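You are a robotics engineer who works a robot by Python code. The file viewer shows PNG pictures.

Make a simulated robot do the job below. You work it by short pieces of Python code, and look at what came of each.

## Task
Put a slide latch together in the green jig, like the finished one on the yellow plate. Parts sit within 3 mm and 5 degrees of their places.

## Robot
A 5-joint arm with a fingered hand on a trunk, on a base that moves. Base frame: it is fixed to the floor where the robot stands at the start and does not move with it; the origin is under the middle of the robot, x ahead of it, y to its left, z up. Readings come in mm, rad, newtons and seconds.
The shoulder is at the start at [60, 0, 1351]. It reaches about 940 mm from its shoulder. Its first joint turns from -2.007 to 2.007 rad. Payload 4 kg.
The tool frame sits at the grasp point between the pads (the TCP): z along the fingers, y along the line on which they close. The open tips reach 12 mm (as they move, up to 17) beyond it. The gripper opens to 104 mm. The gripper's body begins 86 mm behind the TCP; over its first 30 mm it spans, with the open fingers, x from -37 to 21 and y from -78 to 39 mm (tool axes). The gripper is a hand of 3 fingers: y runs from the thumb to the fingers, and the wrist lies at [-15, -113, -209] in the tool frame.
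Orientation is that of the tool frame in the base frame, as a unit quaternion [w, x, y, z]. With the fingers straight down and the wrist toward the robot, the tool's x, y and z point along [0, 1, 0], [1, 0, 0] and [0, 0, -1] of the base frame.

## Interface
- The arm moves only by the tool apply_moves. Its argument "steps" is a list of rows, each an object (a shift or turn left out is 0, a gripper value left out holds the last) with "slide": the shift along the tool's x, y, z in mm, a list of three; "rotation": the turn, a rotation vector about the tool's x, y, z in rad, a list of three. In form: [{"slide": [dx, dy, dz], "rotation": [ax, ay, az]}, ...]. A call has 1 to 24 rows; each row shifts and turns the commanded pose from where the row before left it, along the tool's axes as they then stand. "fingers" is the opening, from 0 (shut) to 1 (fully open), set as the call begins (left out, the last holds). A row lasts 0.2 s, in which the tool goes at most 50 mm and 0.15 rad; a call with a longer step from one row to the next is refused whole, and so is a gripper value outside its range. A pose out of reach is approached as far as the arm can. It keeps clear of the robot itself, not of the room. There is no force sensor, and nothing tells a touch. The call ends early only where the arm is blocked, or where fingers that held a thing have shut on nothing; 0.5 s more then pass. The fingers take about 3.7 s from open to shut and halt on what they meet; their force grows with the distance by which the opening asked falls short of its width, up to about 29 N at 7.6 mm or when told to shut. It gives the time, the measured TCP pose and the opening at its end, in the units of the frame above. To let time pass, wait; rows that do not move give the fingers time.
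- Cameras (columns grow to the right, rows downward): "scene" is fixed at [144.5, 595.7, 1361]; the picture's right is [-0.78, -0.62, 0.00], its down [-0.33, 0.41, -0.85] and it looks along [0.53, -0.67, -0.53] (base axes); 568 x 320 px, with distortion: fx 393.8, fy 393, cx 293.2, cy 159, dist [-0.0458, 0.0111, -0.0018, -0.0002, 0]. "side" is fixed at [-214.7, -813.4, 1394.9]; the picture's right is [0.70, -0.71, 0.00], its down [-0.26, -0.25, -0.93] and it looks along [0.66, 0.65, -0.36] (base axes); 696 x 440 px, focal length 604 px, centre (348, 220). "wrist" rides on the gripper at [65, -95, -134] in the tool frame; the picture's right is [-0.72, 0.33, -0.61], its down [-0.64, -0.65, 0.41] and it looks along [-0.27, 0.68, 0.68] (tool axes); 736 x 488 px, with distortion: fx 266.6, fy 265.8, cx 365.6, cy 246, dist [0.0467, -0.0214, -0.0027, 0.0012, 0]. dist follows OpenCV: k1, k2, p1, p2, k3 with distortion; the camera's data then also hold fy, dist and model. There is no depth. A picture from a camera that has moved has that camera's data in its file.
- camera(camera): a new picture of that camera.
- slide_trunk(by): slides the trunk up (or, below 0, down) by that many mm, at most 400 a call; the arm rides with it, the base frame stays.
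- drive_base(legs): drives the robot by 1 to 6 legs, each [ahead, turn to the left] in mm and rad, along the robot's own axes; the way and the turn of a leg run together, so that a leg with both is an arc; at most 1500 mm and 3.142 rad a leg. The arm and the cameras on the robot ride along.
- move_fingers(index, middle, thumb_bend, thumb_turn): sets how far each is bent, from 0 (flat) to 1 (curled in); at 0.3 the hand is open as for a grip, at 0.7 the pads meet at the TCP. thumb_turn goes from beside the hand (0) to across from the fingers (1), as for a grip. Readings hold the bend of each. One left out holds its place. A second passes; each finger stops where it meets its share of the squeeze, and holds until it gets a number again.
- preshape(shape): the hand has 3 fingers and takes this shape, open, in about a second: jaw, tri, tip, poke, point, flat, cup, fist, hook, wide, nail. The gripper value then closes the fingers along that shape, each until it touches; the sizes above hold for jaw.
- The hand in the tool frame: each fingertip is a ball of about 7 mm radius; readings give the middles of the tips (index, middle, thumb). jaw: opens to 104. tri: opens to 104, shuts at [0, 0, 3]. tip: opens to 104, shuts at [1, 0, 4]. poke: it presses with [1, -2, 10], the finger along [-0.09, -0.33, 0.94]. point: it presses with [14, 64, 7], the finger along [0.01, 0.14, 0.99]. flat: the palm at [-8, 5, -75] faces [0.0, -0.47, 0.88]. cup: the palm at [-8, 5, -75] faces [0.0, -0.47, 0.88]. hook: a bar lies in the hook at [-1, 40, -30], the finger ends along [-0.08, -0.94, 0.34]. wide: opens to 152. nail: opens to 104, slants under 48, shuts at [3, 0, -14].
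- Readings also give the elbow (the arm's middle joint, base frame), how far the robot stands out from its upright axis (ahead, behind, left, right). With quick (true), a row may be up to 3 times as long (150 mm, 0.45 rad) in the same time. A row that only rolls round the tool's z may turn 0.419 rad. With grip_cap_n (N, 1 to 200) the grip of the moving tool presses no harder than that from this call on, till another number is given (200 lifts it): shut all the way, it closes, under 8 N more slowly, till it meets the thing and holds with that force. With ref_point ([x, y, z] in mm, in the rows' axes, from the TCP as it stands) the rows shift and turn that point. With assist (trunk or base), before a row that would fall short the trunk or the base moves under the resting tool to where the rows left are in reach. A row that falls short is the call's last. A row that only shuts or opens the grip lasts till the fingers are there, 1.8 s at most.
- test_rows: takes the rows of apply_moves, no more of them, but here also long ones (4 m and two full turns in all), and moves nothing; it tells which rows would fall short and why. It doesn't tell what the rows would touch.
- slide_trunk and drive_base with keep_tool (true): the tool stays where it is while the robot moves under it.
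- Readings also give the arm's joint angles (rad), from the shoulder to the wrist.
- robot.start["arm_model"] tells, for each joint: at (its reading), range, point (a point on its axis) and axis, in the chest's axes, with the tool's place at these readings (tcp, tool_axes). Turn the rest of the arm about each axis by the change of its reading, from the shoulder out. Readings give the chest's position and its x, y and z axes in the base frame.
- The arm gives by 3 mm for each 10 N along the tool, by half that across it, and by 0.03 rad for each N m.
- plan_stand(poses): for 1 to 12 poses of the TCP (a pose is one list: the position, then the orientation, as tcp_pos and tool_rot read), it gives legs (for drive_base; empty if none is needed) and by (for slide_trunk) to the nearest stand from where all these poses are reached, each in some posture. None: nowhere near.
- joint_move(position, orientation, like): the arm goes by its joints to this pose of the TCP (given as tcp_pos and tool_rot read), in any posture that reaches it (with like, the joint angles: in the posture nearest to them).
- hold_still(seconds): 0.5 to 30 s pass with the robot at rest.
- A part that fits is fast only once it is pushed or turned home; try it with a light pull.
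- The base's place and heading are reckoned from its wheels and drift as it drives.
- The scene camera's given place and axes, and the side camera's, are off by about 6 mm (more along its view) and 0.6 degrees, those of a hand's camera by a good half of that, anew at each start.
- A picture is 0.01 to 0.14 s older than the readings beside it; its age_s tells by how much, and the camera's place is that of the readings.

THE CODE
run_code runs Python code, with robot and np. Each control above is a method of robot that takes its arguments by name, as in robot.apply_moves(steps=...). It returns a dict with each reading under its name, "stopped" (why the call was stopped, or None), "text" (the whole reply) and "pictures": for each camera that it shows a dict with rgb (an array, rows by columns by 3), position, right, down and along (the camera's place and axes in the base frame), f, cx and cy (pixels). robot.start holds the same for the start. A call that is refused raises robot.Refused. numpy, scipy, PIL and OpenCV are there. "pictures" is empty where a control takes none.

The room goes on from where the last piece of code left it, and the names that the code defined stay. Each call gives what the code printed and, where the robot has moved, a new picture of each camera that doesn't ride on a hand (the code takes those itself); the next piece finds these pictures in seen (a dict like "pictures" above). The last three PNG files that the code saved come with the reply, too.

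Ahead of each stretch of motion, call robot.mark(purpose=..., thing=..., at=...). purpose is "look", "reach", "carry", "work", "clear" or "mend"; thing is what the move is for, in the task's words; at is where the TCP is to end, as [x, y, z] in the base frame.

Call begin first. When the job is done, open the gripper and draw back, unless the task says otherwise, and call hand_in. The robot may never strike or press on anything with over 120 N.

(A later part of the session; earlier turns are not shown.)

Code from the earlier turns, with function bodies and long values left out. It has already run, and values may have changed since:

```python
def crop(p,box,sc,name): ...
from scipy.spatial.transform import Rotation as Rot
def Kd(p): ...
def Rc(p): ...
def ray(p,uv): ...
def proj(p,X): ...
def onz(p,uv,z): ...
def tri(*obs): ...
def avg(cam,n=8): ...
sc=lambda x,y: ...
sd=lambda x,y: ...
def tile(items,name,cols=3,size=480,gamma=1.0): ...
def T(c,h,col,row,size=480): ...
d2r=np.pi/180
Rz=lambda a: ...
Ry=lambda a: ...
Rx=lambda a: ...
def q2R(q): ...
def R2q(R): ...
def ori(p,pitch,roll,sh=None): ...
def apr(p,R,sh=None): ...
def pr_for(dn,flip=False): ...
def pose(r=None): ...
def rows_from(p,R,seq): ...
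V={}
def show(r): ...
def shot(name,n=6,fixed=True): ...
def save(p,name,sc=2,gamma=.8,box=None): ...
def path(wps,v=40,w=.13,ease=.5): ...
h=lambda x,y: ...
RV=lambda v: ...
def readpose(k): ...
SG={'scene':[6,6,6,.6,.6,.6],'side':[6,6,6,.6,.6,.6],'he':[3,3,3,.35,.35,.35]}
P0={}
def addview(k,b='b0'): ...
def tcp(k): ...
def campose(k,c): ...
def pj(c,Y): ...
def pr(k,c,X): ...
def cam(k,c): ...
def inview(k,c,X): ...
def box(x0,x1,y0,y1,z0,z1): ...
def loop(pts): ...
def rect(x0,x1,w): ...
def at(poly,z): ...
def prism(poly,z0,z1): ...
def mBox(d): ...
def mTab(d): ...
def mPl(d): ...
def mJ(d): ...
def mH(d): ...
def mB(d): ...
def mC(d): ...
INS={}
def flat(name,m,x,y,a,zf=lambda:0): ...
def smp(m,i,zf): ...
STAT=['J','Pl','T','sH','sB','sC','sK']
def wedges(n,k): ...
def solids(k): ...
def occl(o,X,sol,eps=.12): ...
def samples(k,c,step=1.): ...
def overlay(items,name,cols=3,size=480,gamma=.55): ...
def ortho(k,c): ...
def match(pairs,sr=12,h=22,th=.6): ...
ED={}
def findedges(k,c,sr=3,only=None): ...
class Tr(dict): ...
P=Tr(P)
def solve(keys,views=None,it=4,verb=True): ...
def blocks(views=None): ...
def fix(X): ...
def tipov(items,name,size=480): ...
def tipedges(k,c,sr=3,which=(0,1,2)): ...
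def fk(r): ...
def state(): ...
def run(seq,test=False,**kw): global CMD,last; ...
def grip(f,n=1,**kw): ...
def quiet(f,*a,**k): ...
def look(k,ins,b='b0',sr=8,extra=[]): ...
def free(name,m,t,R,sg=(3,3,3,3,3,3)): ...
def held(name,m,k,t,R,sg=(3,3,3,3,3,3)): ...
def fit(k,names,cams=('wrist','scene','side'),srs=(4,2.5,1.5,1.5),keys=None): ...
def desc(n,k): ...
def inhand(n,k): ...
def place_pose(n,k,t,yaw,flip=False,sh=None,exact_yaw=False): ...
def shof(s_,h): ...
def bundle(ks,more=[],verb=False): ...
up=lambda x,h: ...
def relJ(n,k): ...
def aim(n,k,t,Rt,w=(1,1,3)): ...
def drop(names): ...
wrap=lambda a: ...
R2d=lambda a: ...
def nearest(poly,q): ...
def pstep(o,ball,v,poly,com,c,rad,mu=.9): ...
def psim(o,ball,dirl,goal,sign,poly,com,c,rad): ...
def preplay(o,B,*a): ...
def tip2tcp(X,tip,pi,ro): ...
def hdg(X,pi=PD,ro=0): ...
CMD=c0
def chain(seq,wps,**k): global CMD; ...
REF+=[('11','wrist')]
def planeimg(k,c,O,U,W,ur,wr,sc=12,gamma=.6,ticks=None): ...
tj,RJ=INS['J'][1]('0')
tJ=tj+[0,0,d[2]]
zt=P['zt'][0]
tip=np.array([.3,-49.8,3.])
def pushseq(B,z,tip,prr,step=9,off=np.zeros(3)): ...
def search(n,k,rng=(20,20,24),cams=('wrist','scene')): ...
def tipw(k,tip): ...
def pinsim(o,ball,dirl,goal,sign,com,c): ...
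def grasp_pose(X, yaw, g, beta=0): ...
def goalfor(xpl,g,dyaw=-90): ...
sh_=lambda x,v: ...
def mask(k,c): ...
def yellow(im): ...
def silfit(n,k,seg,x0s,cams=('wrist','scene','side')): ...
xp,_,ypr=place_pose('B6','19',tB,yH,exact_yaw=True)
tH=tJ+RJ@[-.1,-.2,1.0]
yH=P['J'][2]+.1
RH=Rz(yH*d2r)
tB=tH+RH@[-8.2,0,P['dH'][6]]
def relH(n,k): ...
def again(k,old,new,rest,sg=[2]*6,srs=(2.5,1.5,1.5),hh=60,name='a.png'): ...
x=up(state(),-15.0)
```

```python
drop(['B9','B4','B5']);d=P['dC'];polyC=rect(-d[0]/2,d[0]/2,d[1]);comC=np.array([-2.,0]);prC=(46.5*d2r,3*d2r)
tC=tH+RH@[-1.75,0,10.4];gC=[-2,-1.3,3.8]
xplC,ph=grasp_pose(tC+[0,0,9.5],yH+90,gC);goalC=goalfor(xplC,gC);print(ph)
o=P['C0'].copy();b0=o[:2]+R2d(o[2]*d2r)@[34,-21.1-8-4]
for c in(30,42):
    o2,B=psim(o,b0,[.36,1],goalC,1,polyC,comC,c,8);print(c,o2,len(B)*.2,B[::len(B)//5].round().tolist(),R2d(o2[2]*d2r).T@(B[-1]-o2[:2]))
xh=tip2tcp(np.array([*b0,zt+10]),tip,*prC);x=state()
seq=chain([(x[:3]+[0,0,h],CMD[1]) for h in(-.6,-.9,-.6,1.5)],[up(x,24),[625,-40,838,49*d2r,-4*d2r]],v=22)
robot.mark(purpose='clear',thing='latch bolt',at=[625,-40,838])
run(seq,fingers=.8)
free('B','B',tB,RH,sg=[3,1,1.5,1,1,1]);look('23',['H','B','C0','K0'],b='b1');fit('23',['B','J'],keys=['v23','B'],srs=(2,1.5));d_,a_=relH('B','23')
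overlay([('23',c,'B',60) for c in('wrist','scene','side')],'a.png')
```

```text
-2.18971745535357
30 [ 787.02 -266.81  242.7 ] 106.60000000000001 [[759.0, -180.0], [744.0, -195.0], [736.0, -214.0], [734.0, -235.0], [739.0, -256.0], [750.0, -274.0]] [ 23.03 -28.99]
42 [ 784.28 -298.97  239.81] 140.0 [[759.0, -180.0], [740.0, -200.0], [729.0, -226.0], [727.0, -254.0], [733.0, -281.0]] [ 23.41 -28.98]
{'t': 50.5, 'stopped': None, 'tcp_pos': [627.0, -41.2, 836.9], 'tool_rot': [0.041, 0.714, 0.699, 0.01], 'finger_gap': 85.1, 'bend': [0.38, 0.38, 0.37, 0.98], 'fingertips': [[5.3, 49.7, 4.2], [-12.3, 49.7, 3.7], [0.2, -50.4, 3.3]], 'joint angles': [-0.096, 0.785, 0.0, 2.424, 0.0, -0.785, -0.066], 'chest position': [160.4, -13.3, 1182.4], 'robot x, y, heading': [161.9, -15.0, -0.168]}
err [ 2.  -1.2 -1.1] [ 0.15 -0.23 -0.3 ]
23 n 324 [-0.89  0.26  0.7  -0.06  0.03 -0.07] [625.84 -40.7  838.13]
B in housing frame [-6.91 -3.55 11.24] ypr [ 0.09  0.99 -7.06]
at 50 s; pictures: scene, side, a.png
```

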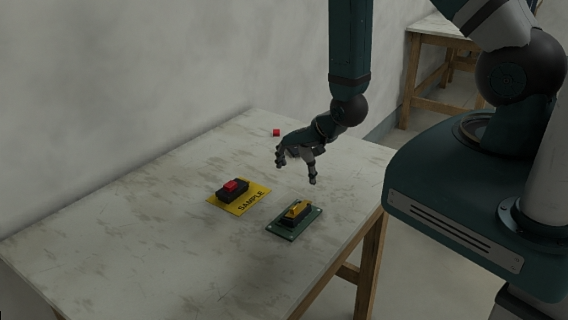

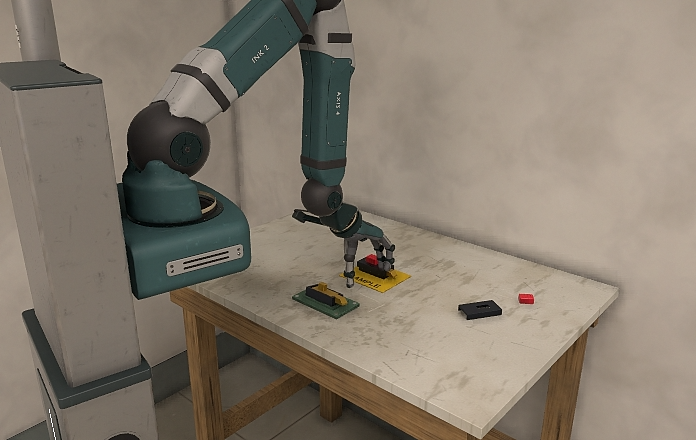

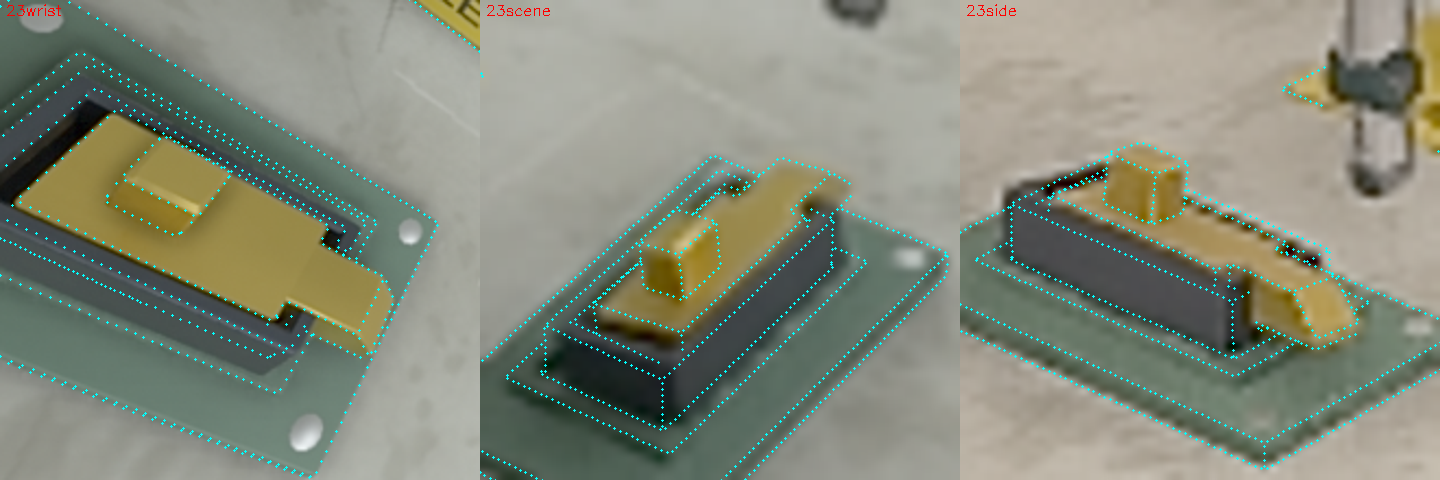

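```python
drop(['B']);SG['B']=[3,5,5,8,8,3];fit('23',['B'],srs=(2,1.5));t,R=INS['B'][1]('23');relH('B','23')
free('Hx','H',t+R@[7.5,0,-P['dH'][6]],R,sg=[3]*6);V['23']['ins']=STAT+['Hx','B','C0','K0']
fit('23',['Hx','B','J'],keys=['Hx','B','v23'],srs=(2.5,2,1.5,1.5));relH('Hx','23');relH('B','23');th,Rh=INS['Hx'][1]('23');t,R=INS['B'][1]('23');print('bolt in housing',Rh.T@(t-th))
print([RH.T@(th+Rh@[a*37.7,b*17.45,0]-tH) for a in(1,-1) for b in(1,-1)])
overlay([('23',c,'Hx',70) for c in('wrist','scene','side')],'a.png');u,v=pr('23','wrist',tH+[0,0,10]).astype(int);save(V['23']['wrist'],'b.png',7,.5,(max(u-110,0),v-75,u+95,v+75))
```

```text
B in housing frame [-6.89 -4.84 11.8 ] ypr [ 0.96  1.11 -9.79]
Hx in housing frame [ 0.55 -5.94  3.11] ypr [  0.38  -0.21 -10.27]
B in housing frame [-6.9  -4.96 12.04] ypr [ 1.04  1.16 -9.99]
bolt in housing [-7.4  -0.59  9.  ]
[array([38.15, 11.48,  0.13]), array([ 38.35, -22.86,   6.36]), array([-37.25,  10.98,  -0.14]), array([-37.05, -23.36,   6.08])]
at 50 s; pictures: a.png, b.png
```

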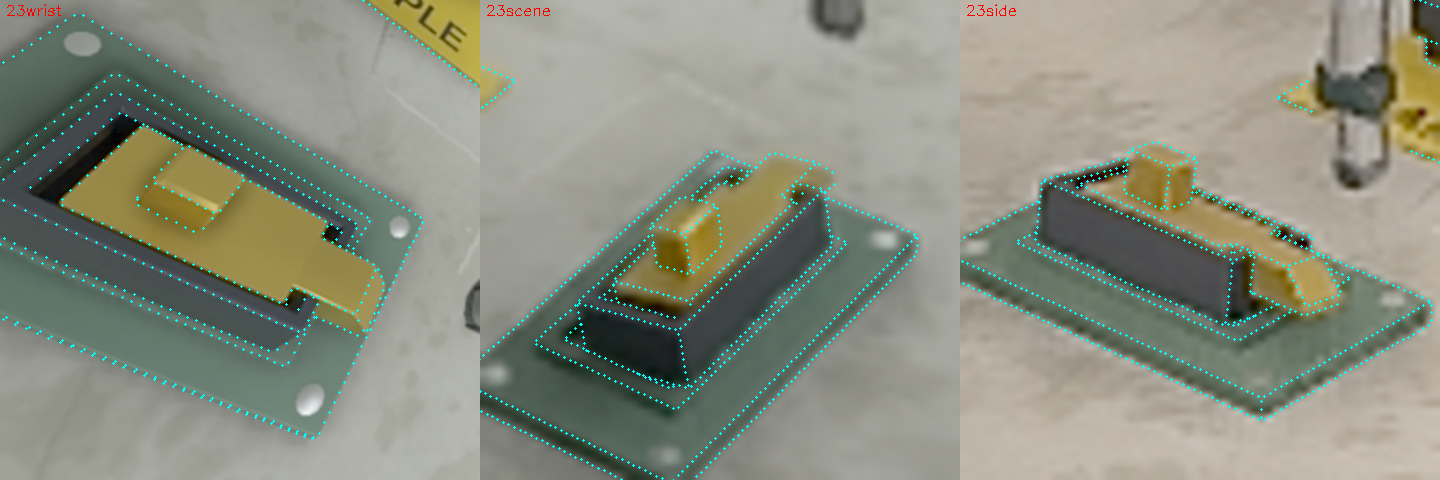

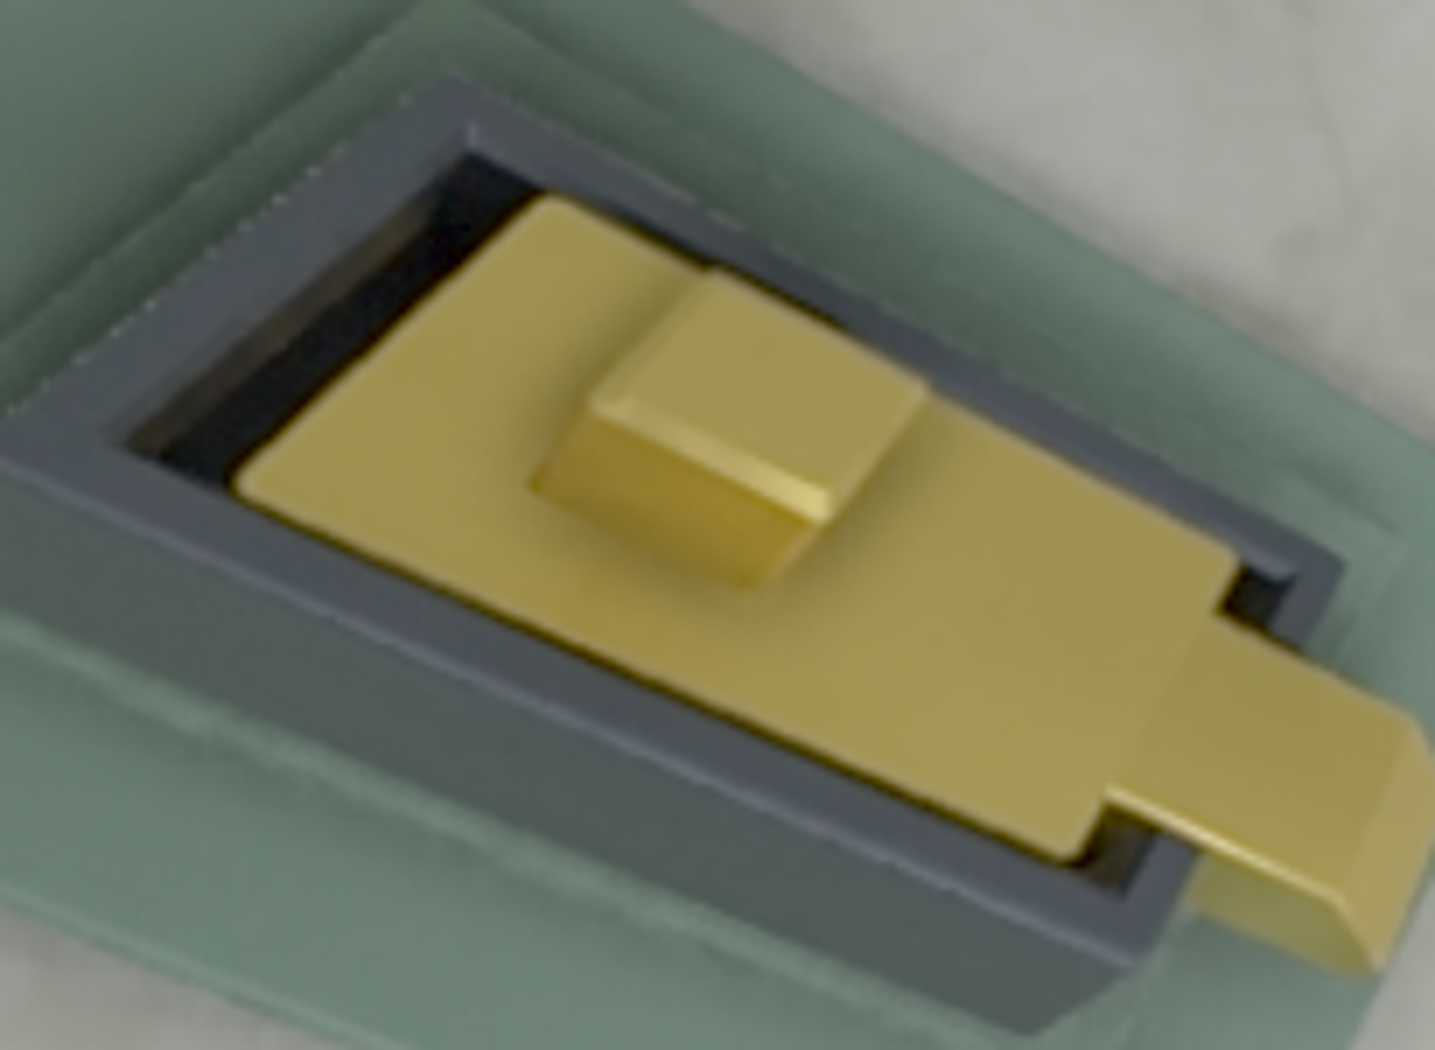

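```python
prM=(53*d2r,3*d2r);HF=lambda *v:tH+RH@np.array(v,float)
x1=tip2tcp(HF(3,-35,15.5),tip,*prM)
robot.mark(purpose='mend',thing='latch housing',at=[float(v) for v in tip2tcp(HF(3,-24.8,13.5),tip,*prM)[:3]])
run(path([tip2tcp(HF(12,-39,40),tip,*prM),x1],v=24,ease=.4))
look('24',['Hx','B','C0','K0'],b='b1');fit('24',['Hx','B','J'],keys=['v24'],srs=(1.5,));print(RH.T@(tipw('24',tip)-tH),tcp('24')[0]-CMD[0])
off=tcp('24')[0]-CMD[0]
run(path([tip2tcp(HF(3,-30,15.3)-off,tip,*prM),tip2tcp(HF(3,-24.9,13.8)-off,tip,*prM)],v=3))
look('25',['H','B','C0','K0'],b='b1');fit('25',['J'],keys=['v25'],srs=(1.5,));print(RH.T@(tipw('25',tip)-tH),tcp('25')[0]-CMD[0])
free('Bs','B',HF(-7.4,0,7.6),RH,sg=[3,3,3,5,5,3]);V['25']['ins']=STAT+['H','Bs','C0','K0']
overlay([('25',c,'H',60) for c in('wrist','scene','side')],'a.png');fit('25',['Bs']);relH('Bs','25')
```

```text
{'t': 52.1, 'stopped': None, 'tcp_pos': [586.6, 29.4, 789.7], 'tool_rot': [-0.013, 0.689, 0.725, 0.011], 'finger_gap': 85.1, 'bend': [0.38, 0.38, 0.37, 0.98], 'fingertips': [[5.3, 49.7, 4.2], [-12.3, 49.7, 3.7], [0.2, -50.4, 3.3]], 'joint angles': [-0.264, 0.939, 0.0, 2.416, 0.0, -0.857, 0.054], 'chest position': [160.4, -13.2, 1182.4], 'robot x, y, heading': [161.9, -15.0, -0.168]}
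err [-1.99  1.23  2.72] [ 0.14  0.08 -0.12]
24 n 262 [ 0.42 -0.91 -0.39 -0.09 -0.02 -0.  ] [587.6   28.6  789.18]
[  2.69 -35.95  17.87] [-0.96  0.22  2.3 ]
{'t': 53.6, 'stopped': None, 'tcp_pos': [597.9, 27.9, 785.1], 'tool_rot': [-0.012, 0.689, 0.725, 0.011], 'finger_gap': 85.0, 'bend': [0.38, 0.38, 0.37, 0.98], 'fingertips': [[5.3, 49.7, 4.2], [-12.3, 49.7, 3.7], [-0.3, -51.9, 2.6]], 'joint angles': [-0.262, 0.951, 0.0, 2.377, 0.0, -0.831, 0.052], 'chest position': [160.4, -13.2, 1182.4], 'robot x, y, heading': [161.9, -15.0, -0.168]}
err [-1.73 -0.62  2.12] [ 0.06  0.   -0.02]
25 n 255 [ 0.34  0.13 -0.49 -0.02  0.04 -0.06] [598.36  28.64 784.55]
[  3.22 -25.22  13.09] [-1.26 -0.02  1.51]
Bs in housing frame [-7.61 -1.71 12.26] ypr [1.18 0.48 0.43]
at 54 s; pictures: scene, side, a.png
```

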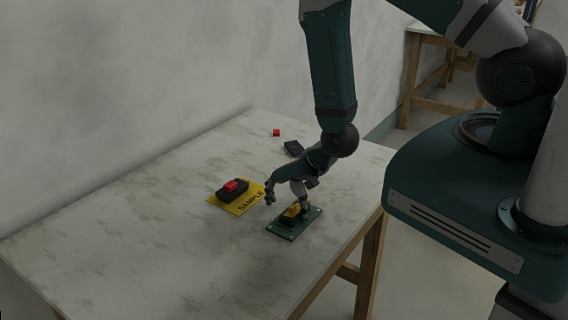

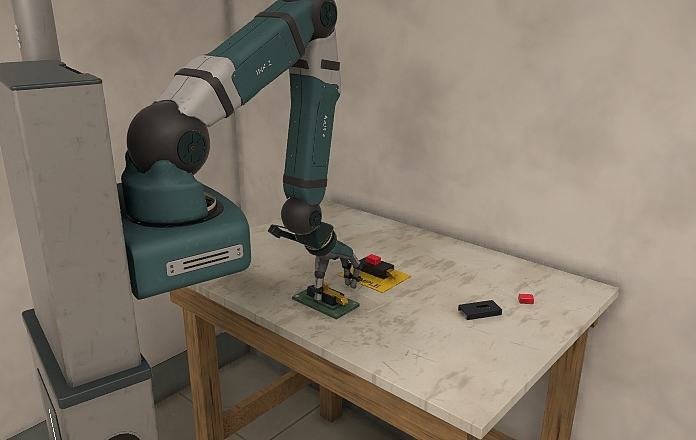

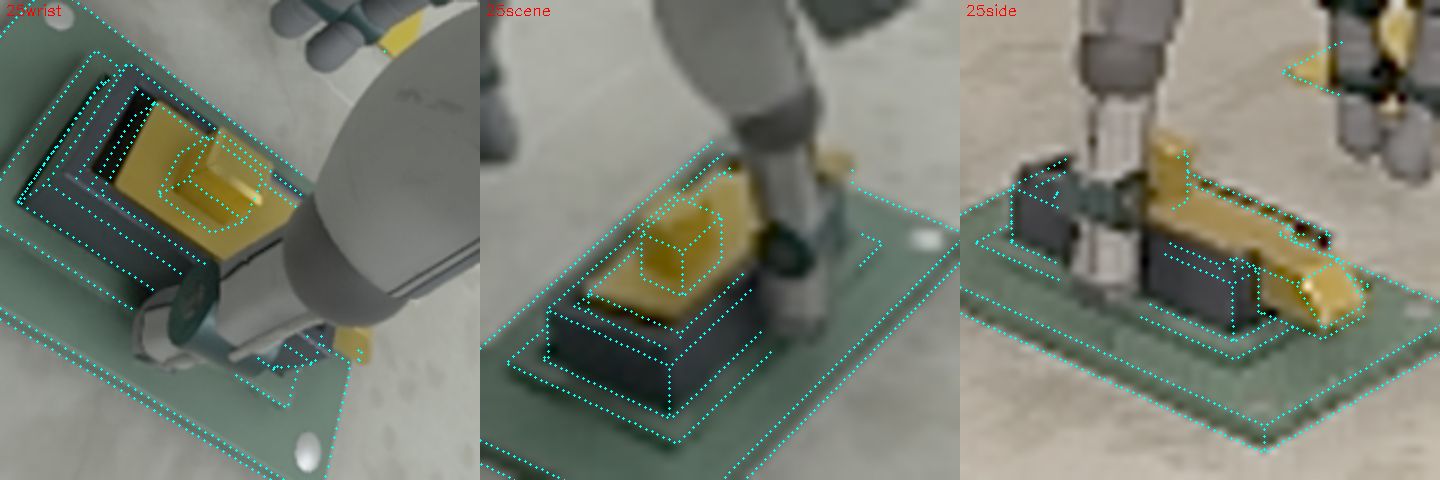

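```python
def asm(tag,k,t,R,rest=['C0','K0'],bo=(-7.4,-.3,8.)):
    free('H'+tag,'H',t,R,sg=[3,3,3,6,6,3]);P['B'+tag]=np.array(bo,float);P0['B'+tag]=np.array(bo,float);SG['B'+tag]=[2,.4,.5]
    def f(k):t,R=INS['H'+tag][1](k);return t+R@P['B'+tag],R
    INS['B'+tag]=('B',f);V[k]['ins']=STAT+['H'+tag,'B'+tag]+rest
    fit(k,['H'+tag,'B'+tag,'J'],keys=['H'+tag,'B'+tag,'v'+k],srs=(3,2,1.5,1.5));relH('H'+tag,k);print('bolt',P['B'+tag]);th,Rh=INS['H'+tag][1](k)
    print([RH.T@(th+Rh@[a*37.7,b*17.45,0]-tH) for a in(1,-1) for b in(1,-1)]);overlay([(k,c,'H'+tag,60) for c in('wrist','scene','side')],'a.png')
drop(['Bs']);asm('y','25',HF(0,-1,2.5),RH@Rx(-8*d2r))
u,v=pr('25','wrist',tH+[0,0,10]).astype(int);save(V['25']['wrist'],'b.png',8,.5,(u-80,v-75,u+85,v+65))
```

```text
Hy in housing frame [ 0.2  -2.33  3.12] ypr [ 0.31  0.5  -8.65]
bolt [-7.6  -0.22  8.22]
[array([37.78, 15.13,  0.17]), array([ 38.01, -19.37,   5.42]), array([-37.62,  14.72,   0.82]), array([-37.38, -19.78,   6.07])]
at 54 s; pictures: a.png, b.png
```

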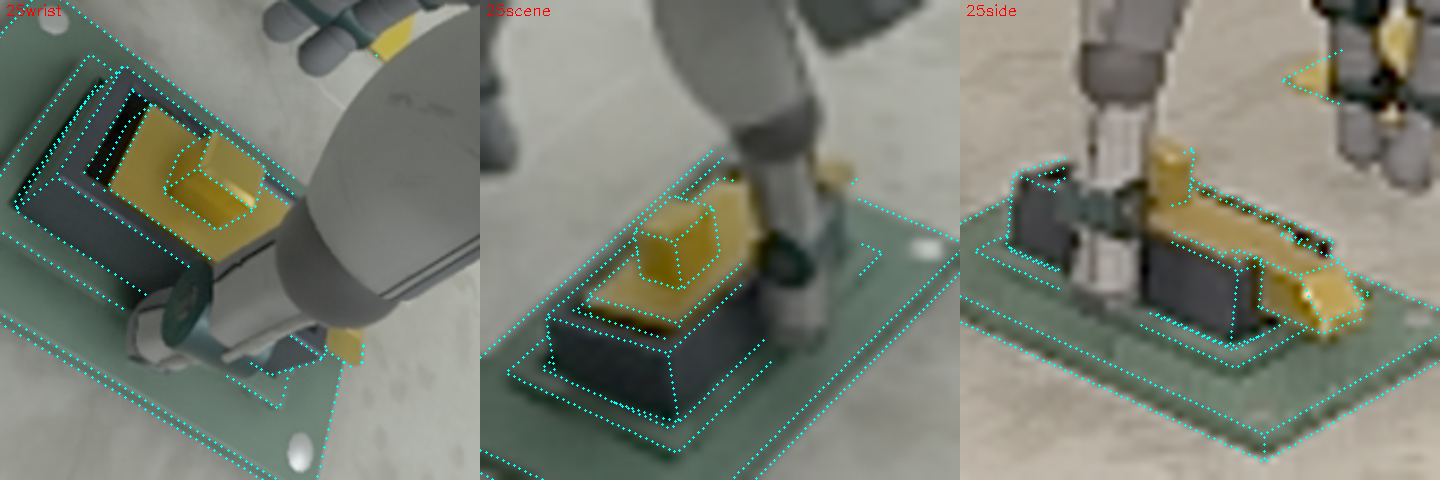

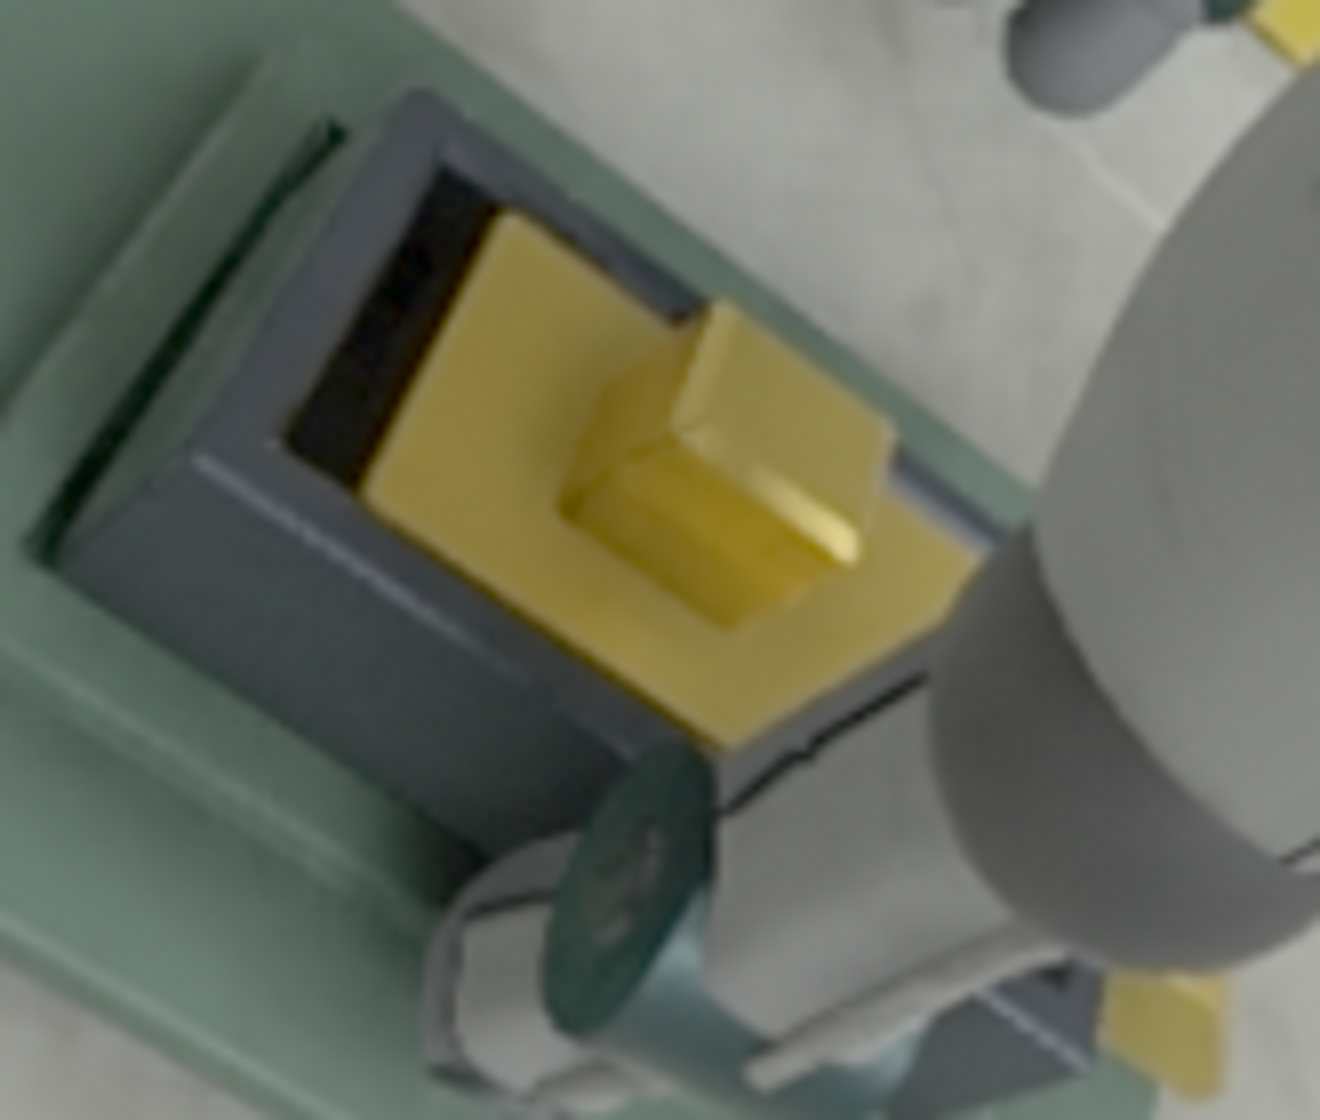

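```python
x=state();run(path([sh_(x,RH@[0,2.1,.8])],v=2))
look('26',['Hy','By','C0','K0'],b='b1');print(RH.T@(tipw('26',tip)-tH))
tile([(V[k][c],tuple(pr(k,c,tH+[0,0,10]).astype(int)),70 if c=='wrist' else 24) for k in('25','26') for c in('wrist','scene','side')],'b.png',gamma=.55)
asm('z','26',HF(0,0,1.5),RH@Rx(-4*d2r))
```

```text
{'t': 54.5, 'stopped': None, 'tcp_pos': [601.4, 28.2, 783.7], 'tool_rot': [-0.012, 0.689, 0.725, 0.011], 'finger_gap': 82.6, 'bend': [0.38, 0.38, 0.39, 0.98], 'fingertips': [[5.3, 49.7, 4.2], [-12.3, 49.7, 3.7], [-0.5, -51.5, 2.2]], 'joint angles': [-0.262, 0.949, 0.0, 2.372, 0.0, -0.824, 0.052], 'chest position': [160.3, -13.2, 1182.4], 'robot x, y, heading': [161.9, -15.0, -0.168]}
err [-0.33 -0.46 -0.08] [ 0.06  0.   -0.01]
26 n 252 [-0.42 -0.14  0.7  -0.06  0.04 -0.06] [601.12  28.71 785.02]
[  3.18 -22.46  13.58]
Hz in housing frame [0.1  0.02 0.78] ypr [ 0.54  0.89 -0.73]
bolt [-7.84 -0.36  8.27]
[array([37.63, 17.83, -0.02]), array([ 37.96, -17.07,   0.42]), array([-37.76,  17.12,   1.15]), array([-37.42, -17.78,   1.59])]
at 55 s; pictures: scene, side, b.png, a.png
```

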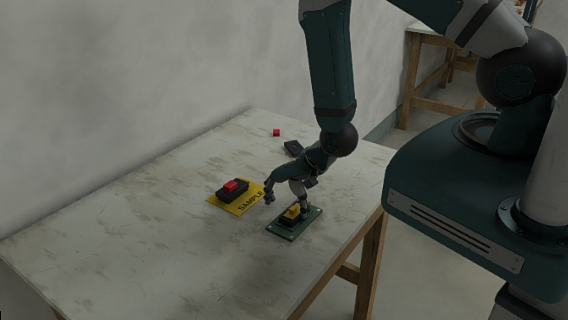

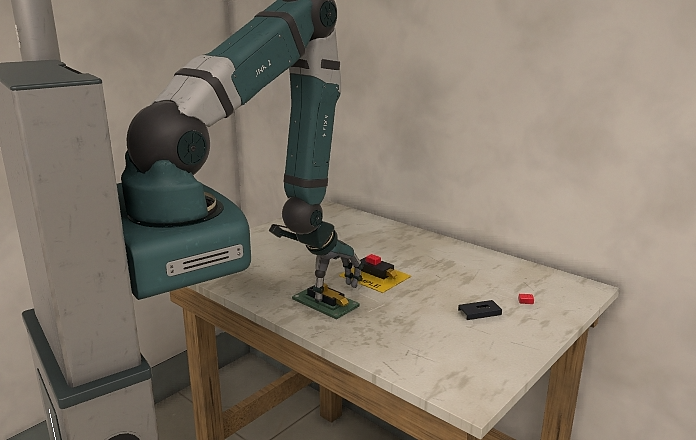

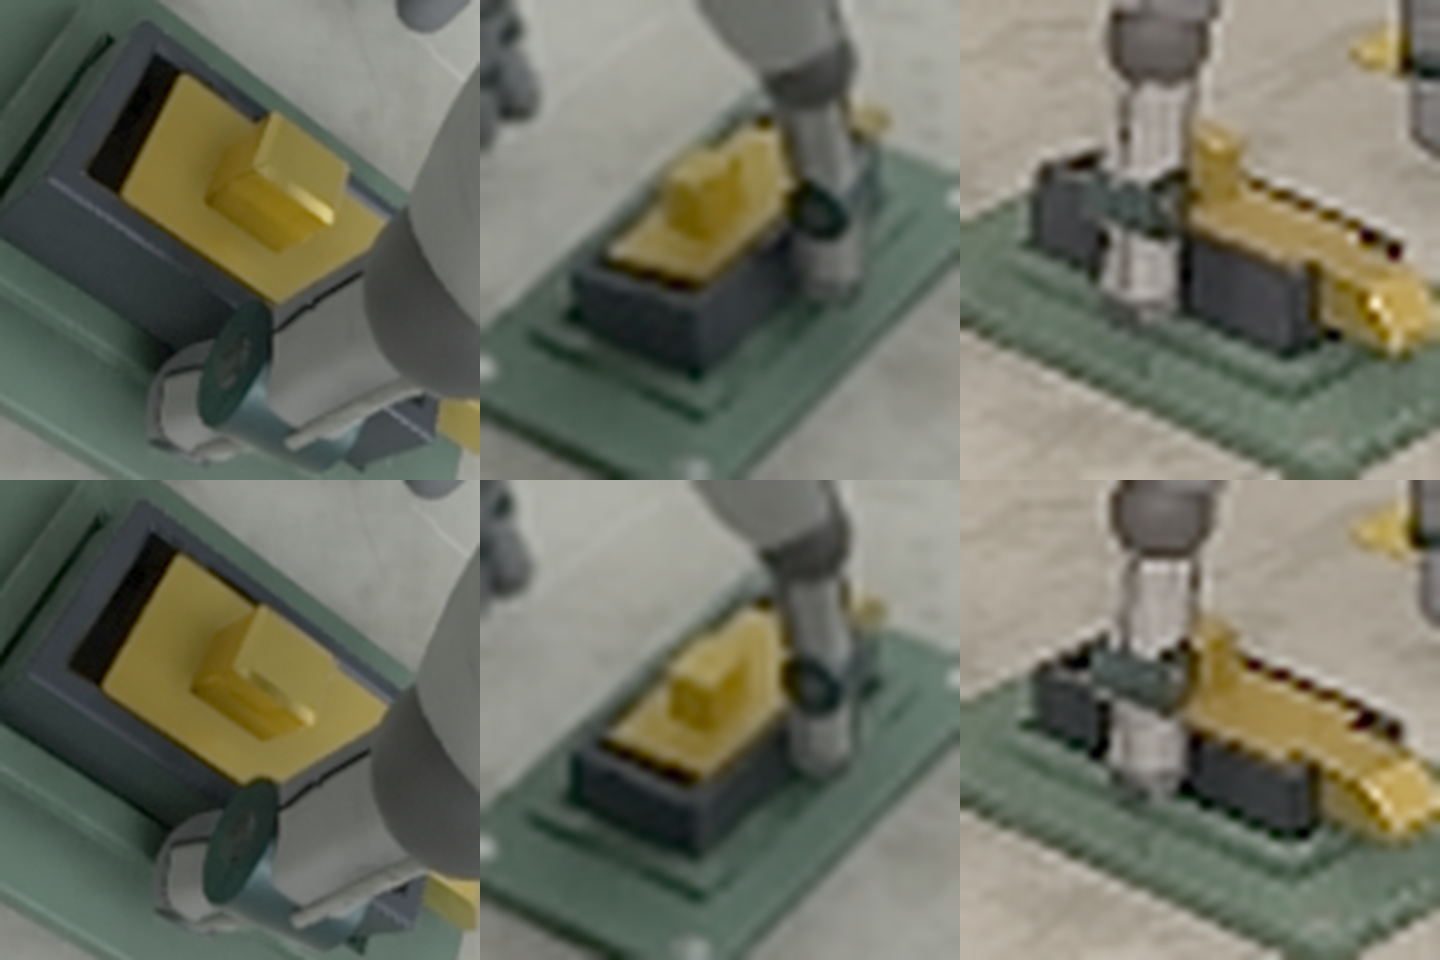

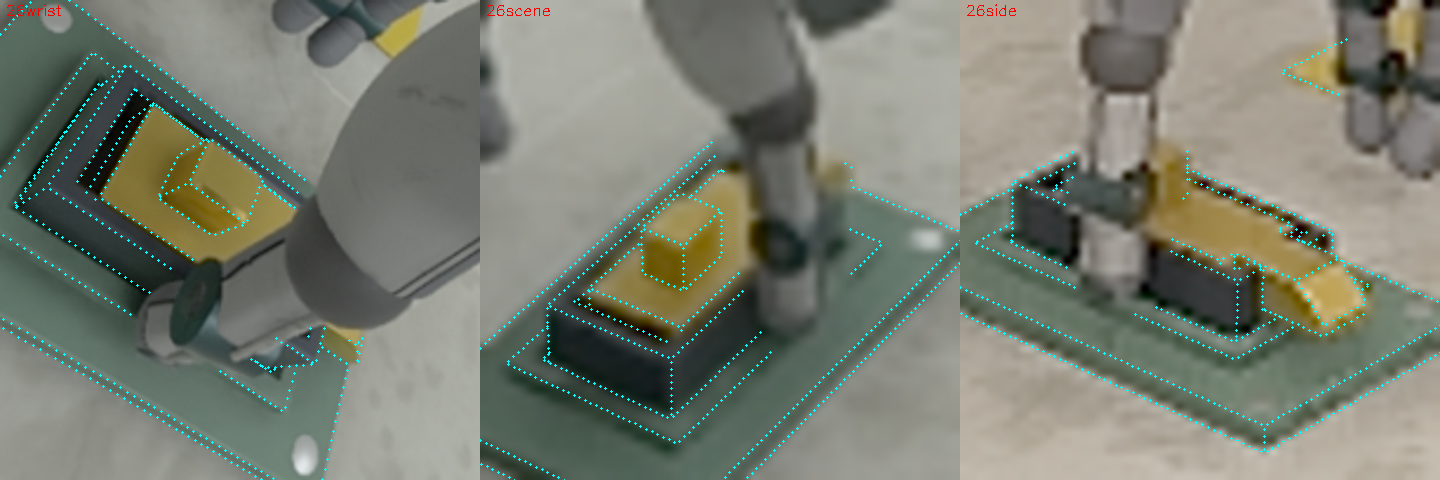

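```python
x=state();mk=lambda x:(x[:3],ori(x[:3],*x[3:]))
seq=chain([mk(sh_(x,RH@[0,-2,0])),mk(sh_(x,RH@[0,-6,0]))],[sh_(x,RH@[5,-13,6]),sh_(x,RH@[32,-10,32]),[625,-45,830,50*d2r,3*d2r]],v=22,ease=.4)
robot.mark(purpose='clear',thing='latch housing',at=[625,-45,830])
run(seq);look('27',['Hz','Bz','C0','K0'],b='b1');asm('s','27',tH,RH)
```

```text
{'t': 56.6, 'stopped': None, 'tcp_pos': [623.8, -44.9, 829.3], 'tool_rot': [0.01, 0.752, 0.659, 0.028], 'finger_gap': 83.1, 'bend': [0.38, 0.38, 0.39, 0.98], 'fingertips': [[5.3, 49.7, 4.2], [-12.3, 49.7, 3.7], [-0.3, -49.0, 3.5]], 'joint angles': [-0.075, 0.808, 0.0, 2.412, 0.0, -0.777, 0.047], 'chest position': [160.4, -13.3, 1182.4], 'robot x, y, heading': [161.9, -15.0, -0.168]}
err [-1.2  0.1 -0.7] [-0.27  0.02  0.13]
27 n 334 [-0.31  0.02  0.09  0.03  0.08  0.04] [623.52 -44.94 830.13]
Hs in housing frame [ 0.4   0.51 -0.05] ypr [0.45 0.9  0.35]
bolt [-7.44 -0.26  8.57]
[array([37.96, 18.25, -0.53]), array([ 38.23, -16.64,  -0.74]), array([-37.43,  17.67,   0.65]), array([-37.16, -17.23,   0.43])]
at 57 s; pictures: scene, side, a.png
```

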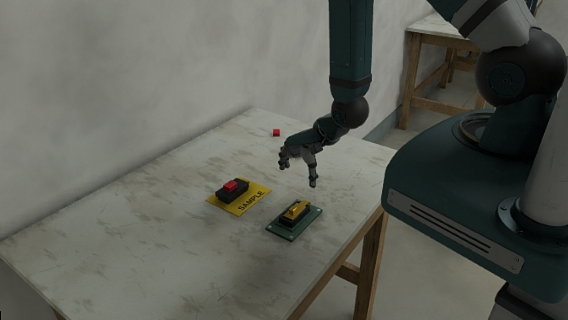

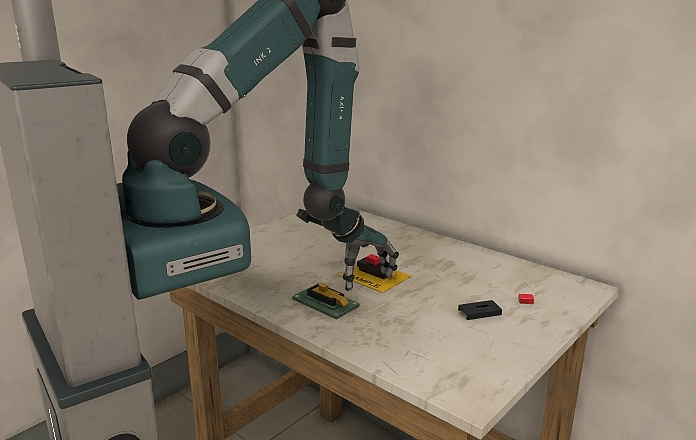

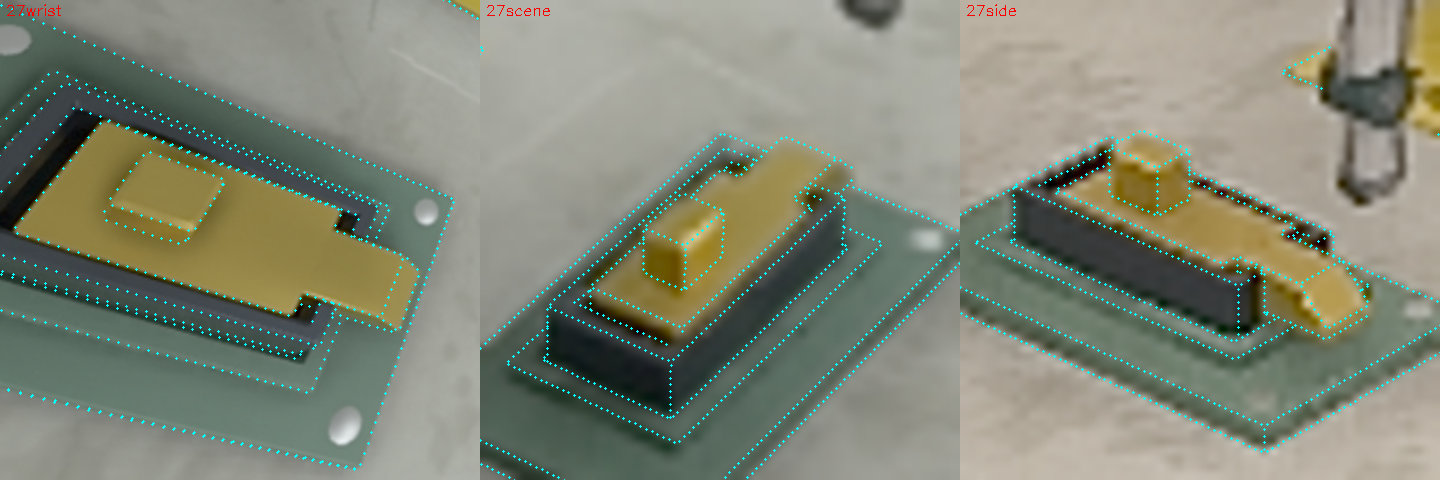

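```python
REF+=[('1','wrist'),('27','wrist')];tip=np.array([0,-49.5,3.])
xh=tip2tcp(np.array([*b0,zt+10.3]),tip,*prC)
robot.mark(purpose='reach',thing='latch cover',at=[float(v) for v in xh[:3]])
run(path([sh_(xh,[-35,28,36]),up(xh,13)],v=38))
AS=['Hs','Bs'];look('28',AS+['C0','K0'],b='b1');fit('28',['C0'],srs=(2,1.5));o=P['C0'].copy();bw=tipw('28',tip);off=tcp('28')[0]-CMD[0]
q=R2d(o[2]*d2r).T@(bw[:2]-o[:2]);print(o,q,bw[2]-zt,off)
if q[1]<-31 and abs(q[0]-34)<2.5:
    o2,B=psim(o,bw[:2],[.36,1],lambda q:205,1,polyC,comC,40,8)
    seq=path([tip2tcp(np.array([*bw[:2],zt+10.6])-off,tip,*prC)],v=8,ease=1)+pushseq(B,zt+10.3,tip,prC,off=off)
    robot.mark(purpose='work',thing='latch cover',at=[float(v) for v in seq[-1][0]])
    run(seq);flat('C1','C',*o2);look('29',AS+['C1','K0'],b='b1');search('C1','29',cams=('wrist','scene','side'));fit('29',['C1'],srs=(2,1.5));print(o2,P['C1'])
    for c in(30,35,40,45):print(c,preplay(o,B,polyC,comC,c,8))
    o=P['C1'].copy();bw=tipw('29',tip);print(R2d(o[2]*d2r).T@(bw[:2]-o[:2]),bw[2]-zt)
    overlay([('29',c,'C1',60) for c in('wrist','scene','side')],'a.png')
```

```text
{'t': 58.7, 'stopped': None, 'tcp_pos': [804.3, -198.1, 793.9], 'tool_rot': [0.036, 0.82, 0.57, 0.046], 'finger_gap': 83.2, 'bend': [0.38, 0.38, 0.39, 0.98], 'fingertips': [[5.3, 49.7, 4.2], [-12.3, 49.7, 3.7], [-0.3, -49.0, 3.5]], 'joint angles': [0.148, 1.08, 0.0, 1.709, 0.0, -0.403, 0.051], 'chest position': [160.3, -13.3, 1182.4], 'robot x, y, heading': [161.9, -15.0, -0.168]}
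err [-0.26 -1.22  1.91] [-0.07  0.09 -0.1 ]
28 n 249 [ 0.03  0.23 -0.43  0.    0.15  0.02] [ 804.28 -197.41  793.57]
[ 772.34 -225.43  150.99] [ 34.02 -32.75] 25.12528078660307 [-0.28 -0.53  1.59]
{'t': 61.4, 'stopped': None, 'tcp_pos': [771.2, -275.4, 778.5], 'tool_rot': [0.037, 0.857, 0.512, 0.043], 'finger_gap': 83.2, 'bend': [0.38, 0.38, 0.38, 0.98], 'fingertips': [[5.3, 49.7, 4.2], [-12.3, 49.7, 3.7], [-0.3, -49.0, 3.5]], 'joint angles': [0.284, 1.115, 0.0, 1.702, 0.0, -0.431, 0.051], 'chest position': [160.4, -13.5, 1182.4], 'robot x, y, heading': [161.9, -15.0, -0.168]}
err [ 0.16 -0.41  1.1 ] [0.13 0.26 0.02]
29 n 133 [-0.29  0.99  0.2  -0.02 -0.02  0.08] [ 771.28 -273.85  778.32]
[ 765.48 -266.6   205.05] [ 768.07 -266.94  201.96]
30 [ 766.35 -256.54  222.03]
35 [ 766.21 -261.82  213.05]
40 [ 765.48 -266.6   205.05]
45 [ 764.36 -270.76  198.09]
[ 30.82 -30.02] 9.844876043473505
at 61 s; pictures: scene, side, a.png
```

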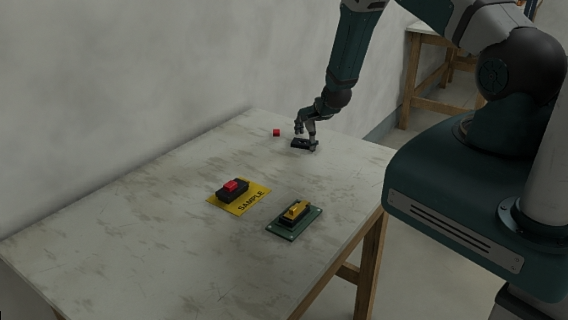

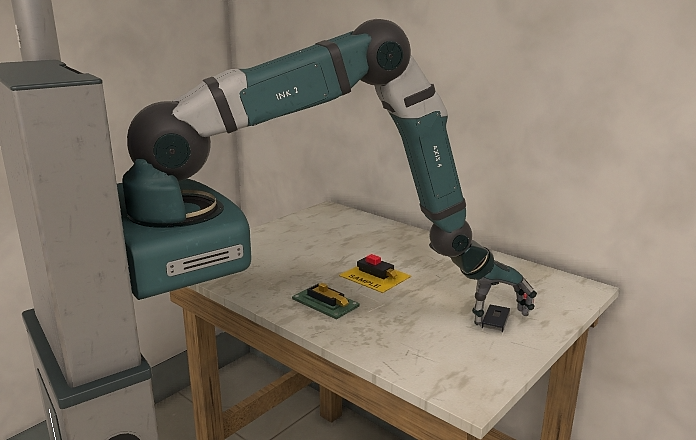

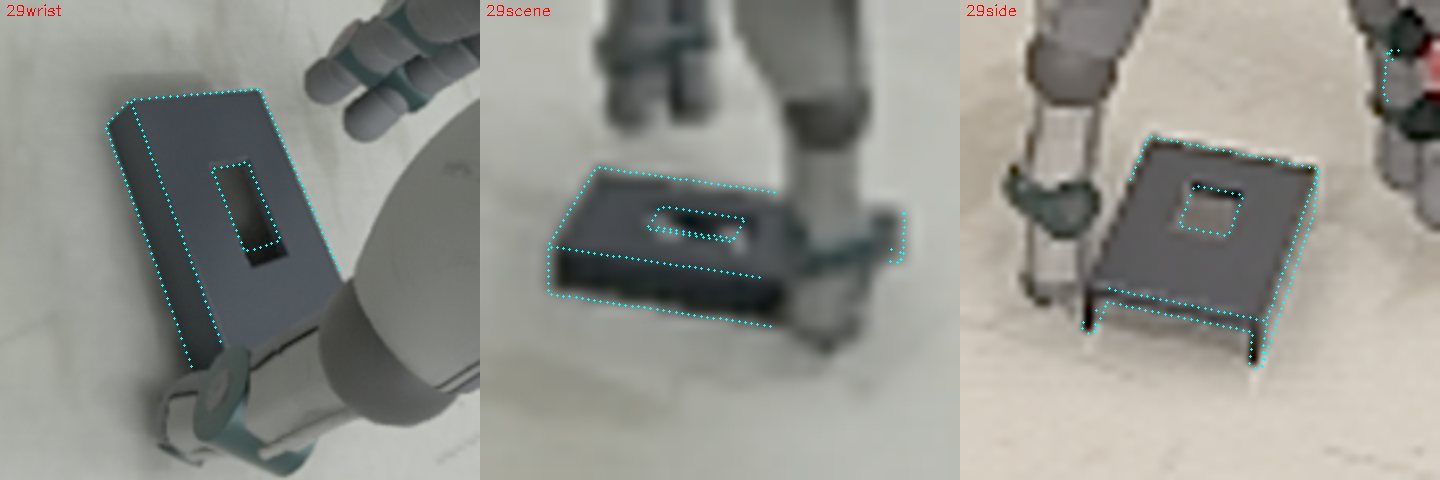

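```python
P['dC'][3:]=[3,2.6,-6.5,26,13.2];P0['dC']=P['dC'].copy();SG['dC']=[2,2,2,.2,.2,1,1,1]
for key in list(ED):
    if key[2] in('C0','sC') and key[0] not in('28','29','7','11'):del ED[key]
for sr in(2.5,1.5,1.5):
    for k,n in(('28','C0'),('29','C1')):
        for c in('wrist','side','scene'):findedges(k,c,sr if c=='wrist' else 1.2,only=[n])
    findedges('27','wrist',1.5,only=['sC','sH','sK','sB','Pl'])
    solve(['C0','C1','dC','sam','dK'],it=2,verb=sr==1.5)
overlay([('29',c,'C1',60) for c in('wrist','side')]+[('27','wrist','sH',70)],'b.png')
d=P['dC'];polyC=rect(-d[0]/2,d[0]/2,d[1])
th,Rh=INS['Hs'][1]('27');tH=np.array([*th[:2],tH[2]]);yH=P['J'][2]+.4;RH=Rz(yH*d2r);tC=HF(P['sam'][4],0,10.2)
xplC,ph=grasp_pose(tC+[0,0,9.5],yH+90,gC);goalC=goalfor(xplC,gC)
o=P['C1'].copy();q=R2d(o[2]*d2r).T@(bw[:2]-o[:2]);rad=-q[1]-d[1]/2;print(q,rad)
o2,B=psim(o,bw[:2],[.3,1],lambda q:goalC(q)-3,1,polyC,comC,41,rad);off=tcp('29')[0]-CMD[0]
seq=pushseq(B,zt+10.3,tip,prC,off=off);robot.mark(purpose='work',thing='latch cover',at=[float(v) for v in seq[-1][0]])
run(seq);flat('C2','C',*o2);look('30',AS+['C2','K0'],b='b1');search('C2','30',(8,8,9),cams=('wrist','scene','side'));fit('30',['C2'],srs=(2,1.5));o=P['C2'].copy();print(o2,o,goalC(o)%360)
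bw=tipw('30',tip);print(R2d(o[2]*d2r).T@(bw[:2]-o[:2]),bw[2]-zt)
overlay([('30',c,'C2',60) for c in('wrist','scene','side')],'a.png')
```

```text
C0 [ 772.32 -225.43  151.14] +- [0.06 0.09 0.12]
C1 [ 767.93 -266.88  201.94] +- [0.1  0.07 0.15]
dC [78.73 41.87 13.27  3.38  2.48 -6.07 26.09 12.68] +- [0.1  0.09 0.1  0.16 0.15 0.16 0.27 0.23]
sam [755.62  50.85 -86.46  -8.36  -1.68  -7.96  10.13  25.43] +- [0.05 0.14 0.09 0.25 0.15 0.15 0.12 0.12]
dK [29.85 21.7  12.09] +- [0.12 0.12 0.12]
med res 0.23229120609181414
C0 [ 772.32 -225.42  151.15] +- [0.06 0.09 0.12]
C1 [ 767.94 -266.88  201.95] +- [0.1  0.07 0.15]
dC [78.72 41.87 13.27  3.39  2.48 -6.06 26.1  12.62] +- [0.1  0.09 0.1  0.16 0.15 0.16 0.27 0.23]
sam [755.62  50.86 -86.46  -8.36  -1.68  -7.96  10.14  25.43] +- [0.05 0.14 0.09 0.25 0.15 0.15 0.12 0.12]
dK [29.85 21.7  12.09] +- [0.12 0.12 0.12]
med res 0.2324204906130665
[ 30.72 -29.91] 8.975538772621867
{'t': 63.2, 'stopped': None, 'tcp_pos': [790.8, -327.5, 778.7], 'tool_rot': [0.04, 0.872, 0.486, 0.042], 'finger_gap': 83.2, 'bend': [0.38, 0.38, 0.38, 0.98], 'fingertips': [[5.3, 49.7, 4.2], [-12.3, 49.7, 3.7], [-0.3, -49.0, 3.5]], 'joint angles': [0.346, 1.169, 0.0, 1.536, 0.0, -0.321, 0.051], 'chest position': [160.5, -13.5, 1182.4], 'robot x, y, heading': [161.9, -15.0, -0.168]}
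err [ 0.18 -0.54  0.64] [-0.02  0.14 -0.06]
30 n 76 [ 0.16  0.65  0.05  0.07 -0.04  0.09] [ 791.59 -326.53  779.16]
[ 788.03 -294.43  237.79] [ 788.53 -293.28  239.9 ] 240.78210590350483
[ 25.78 -29.52] 10.57049953957005
at 63 s; pictures: scene, side, b.png, a.png
```

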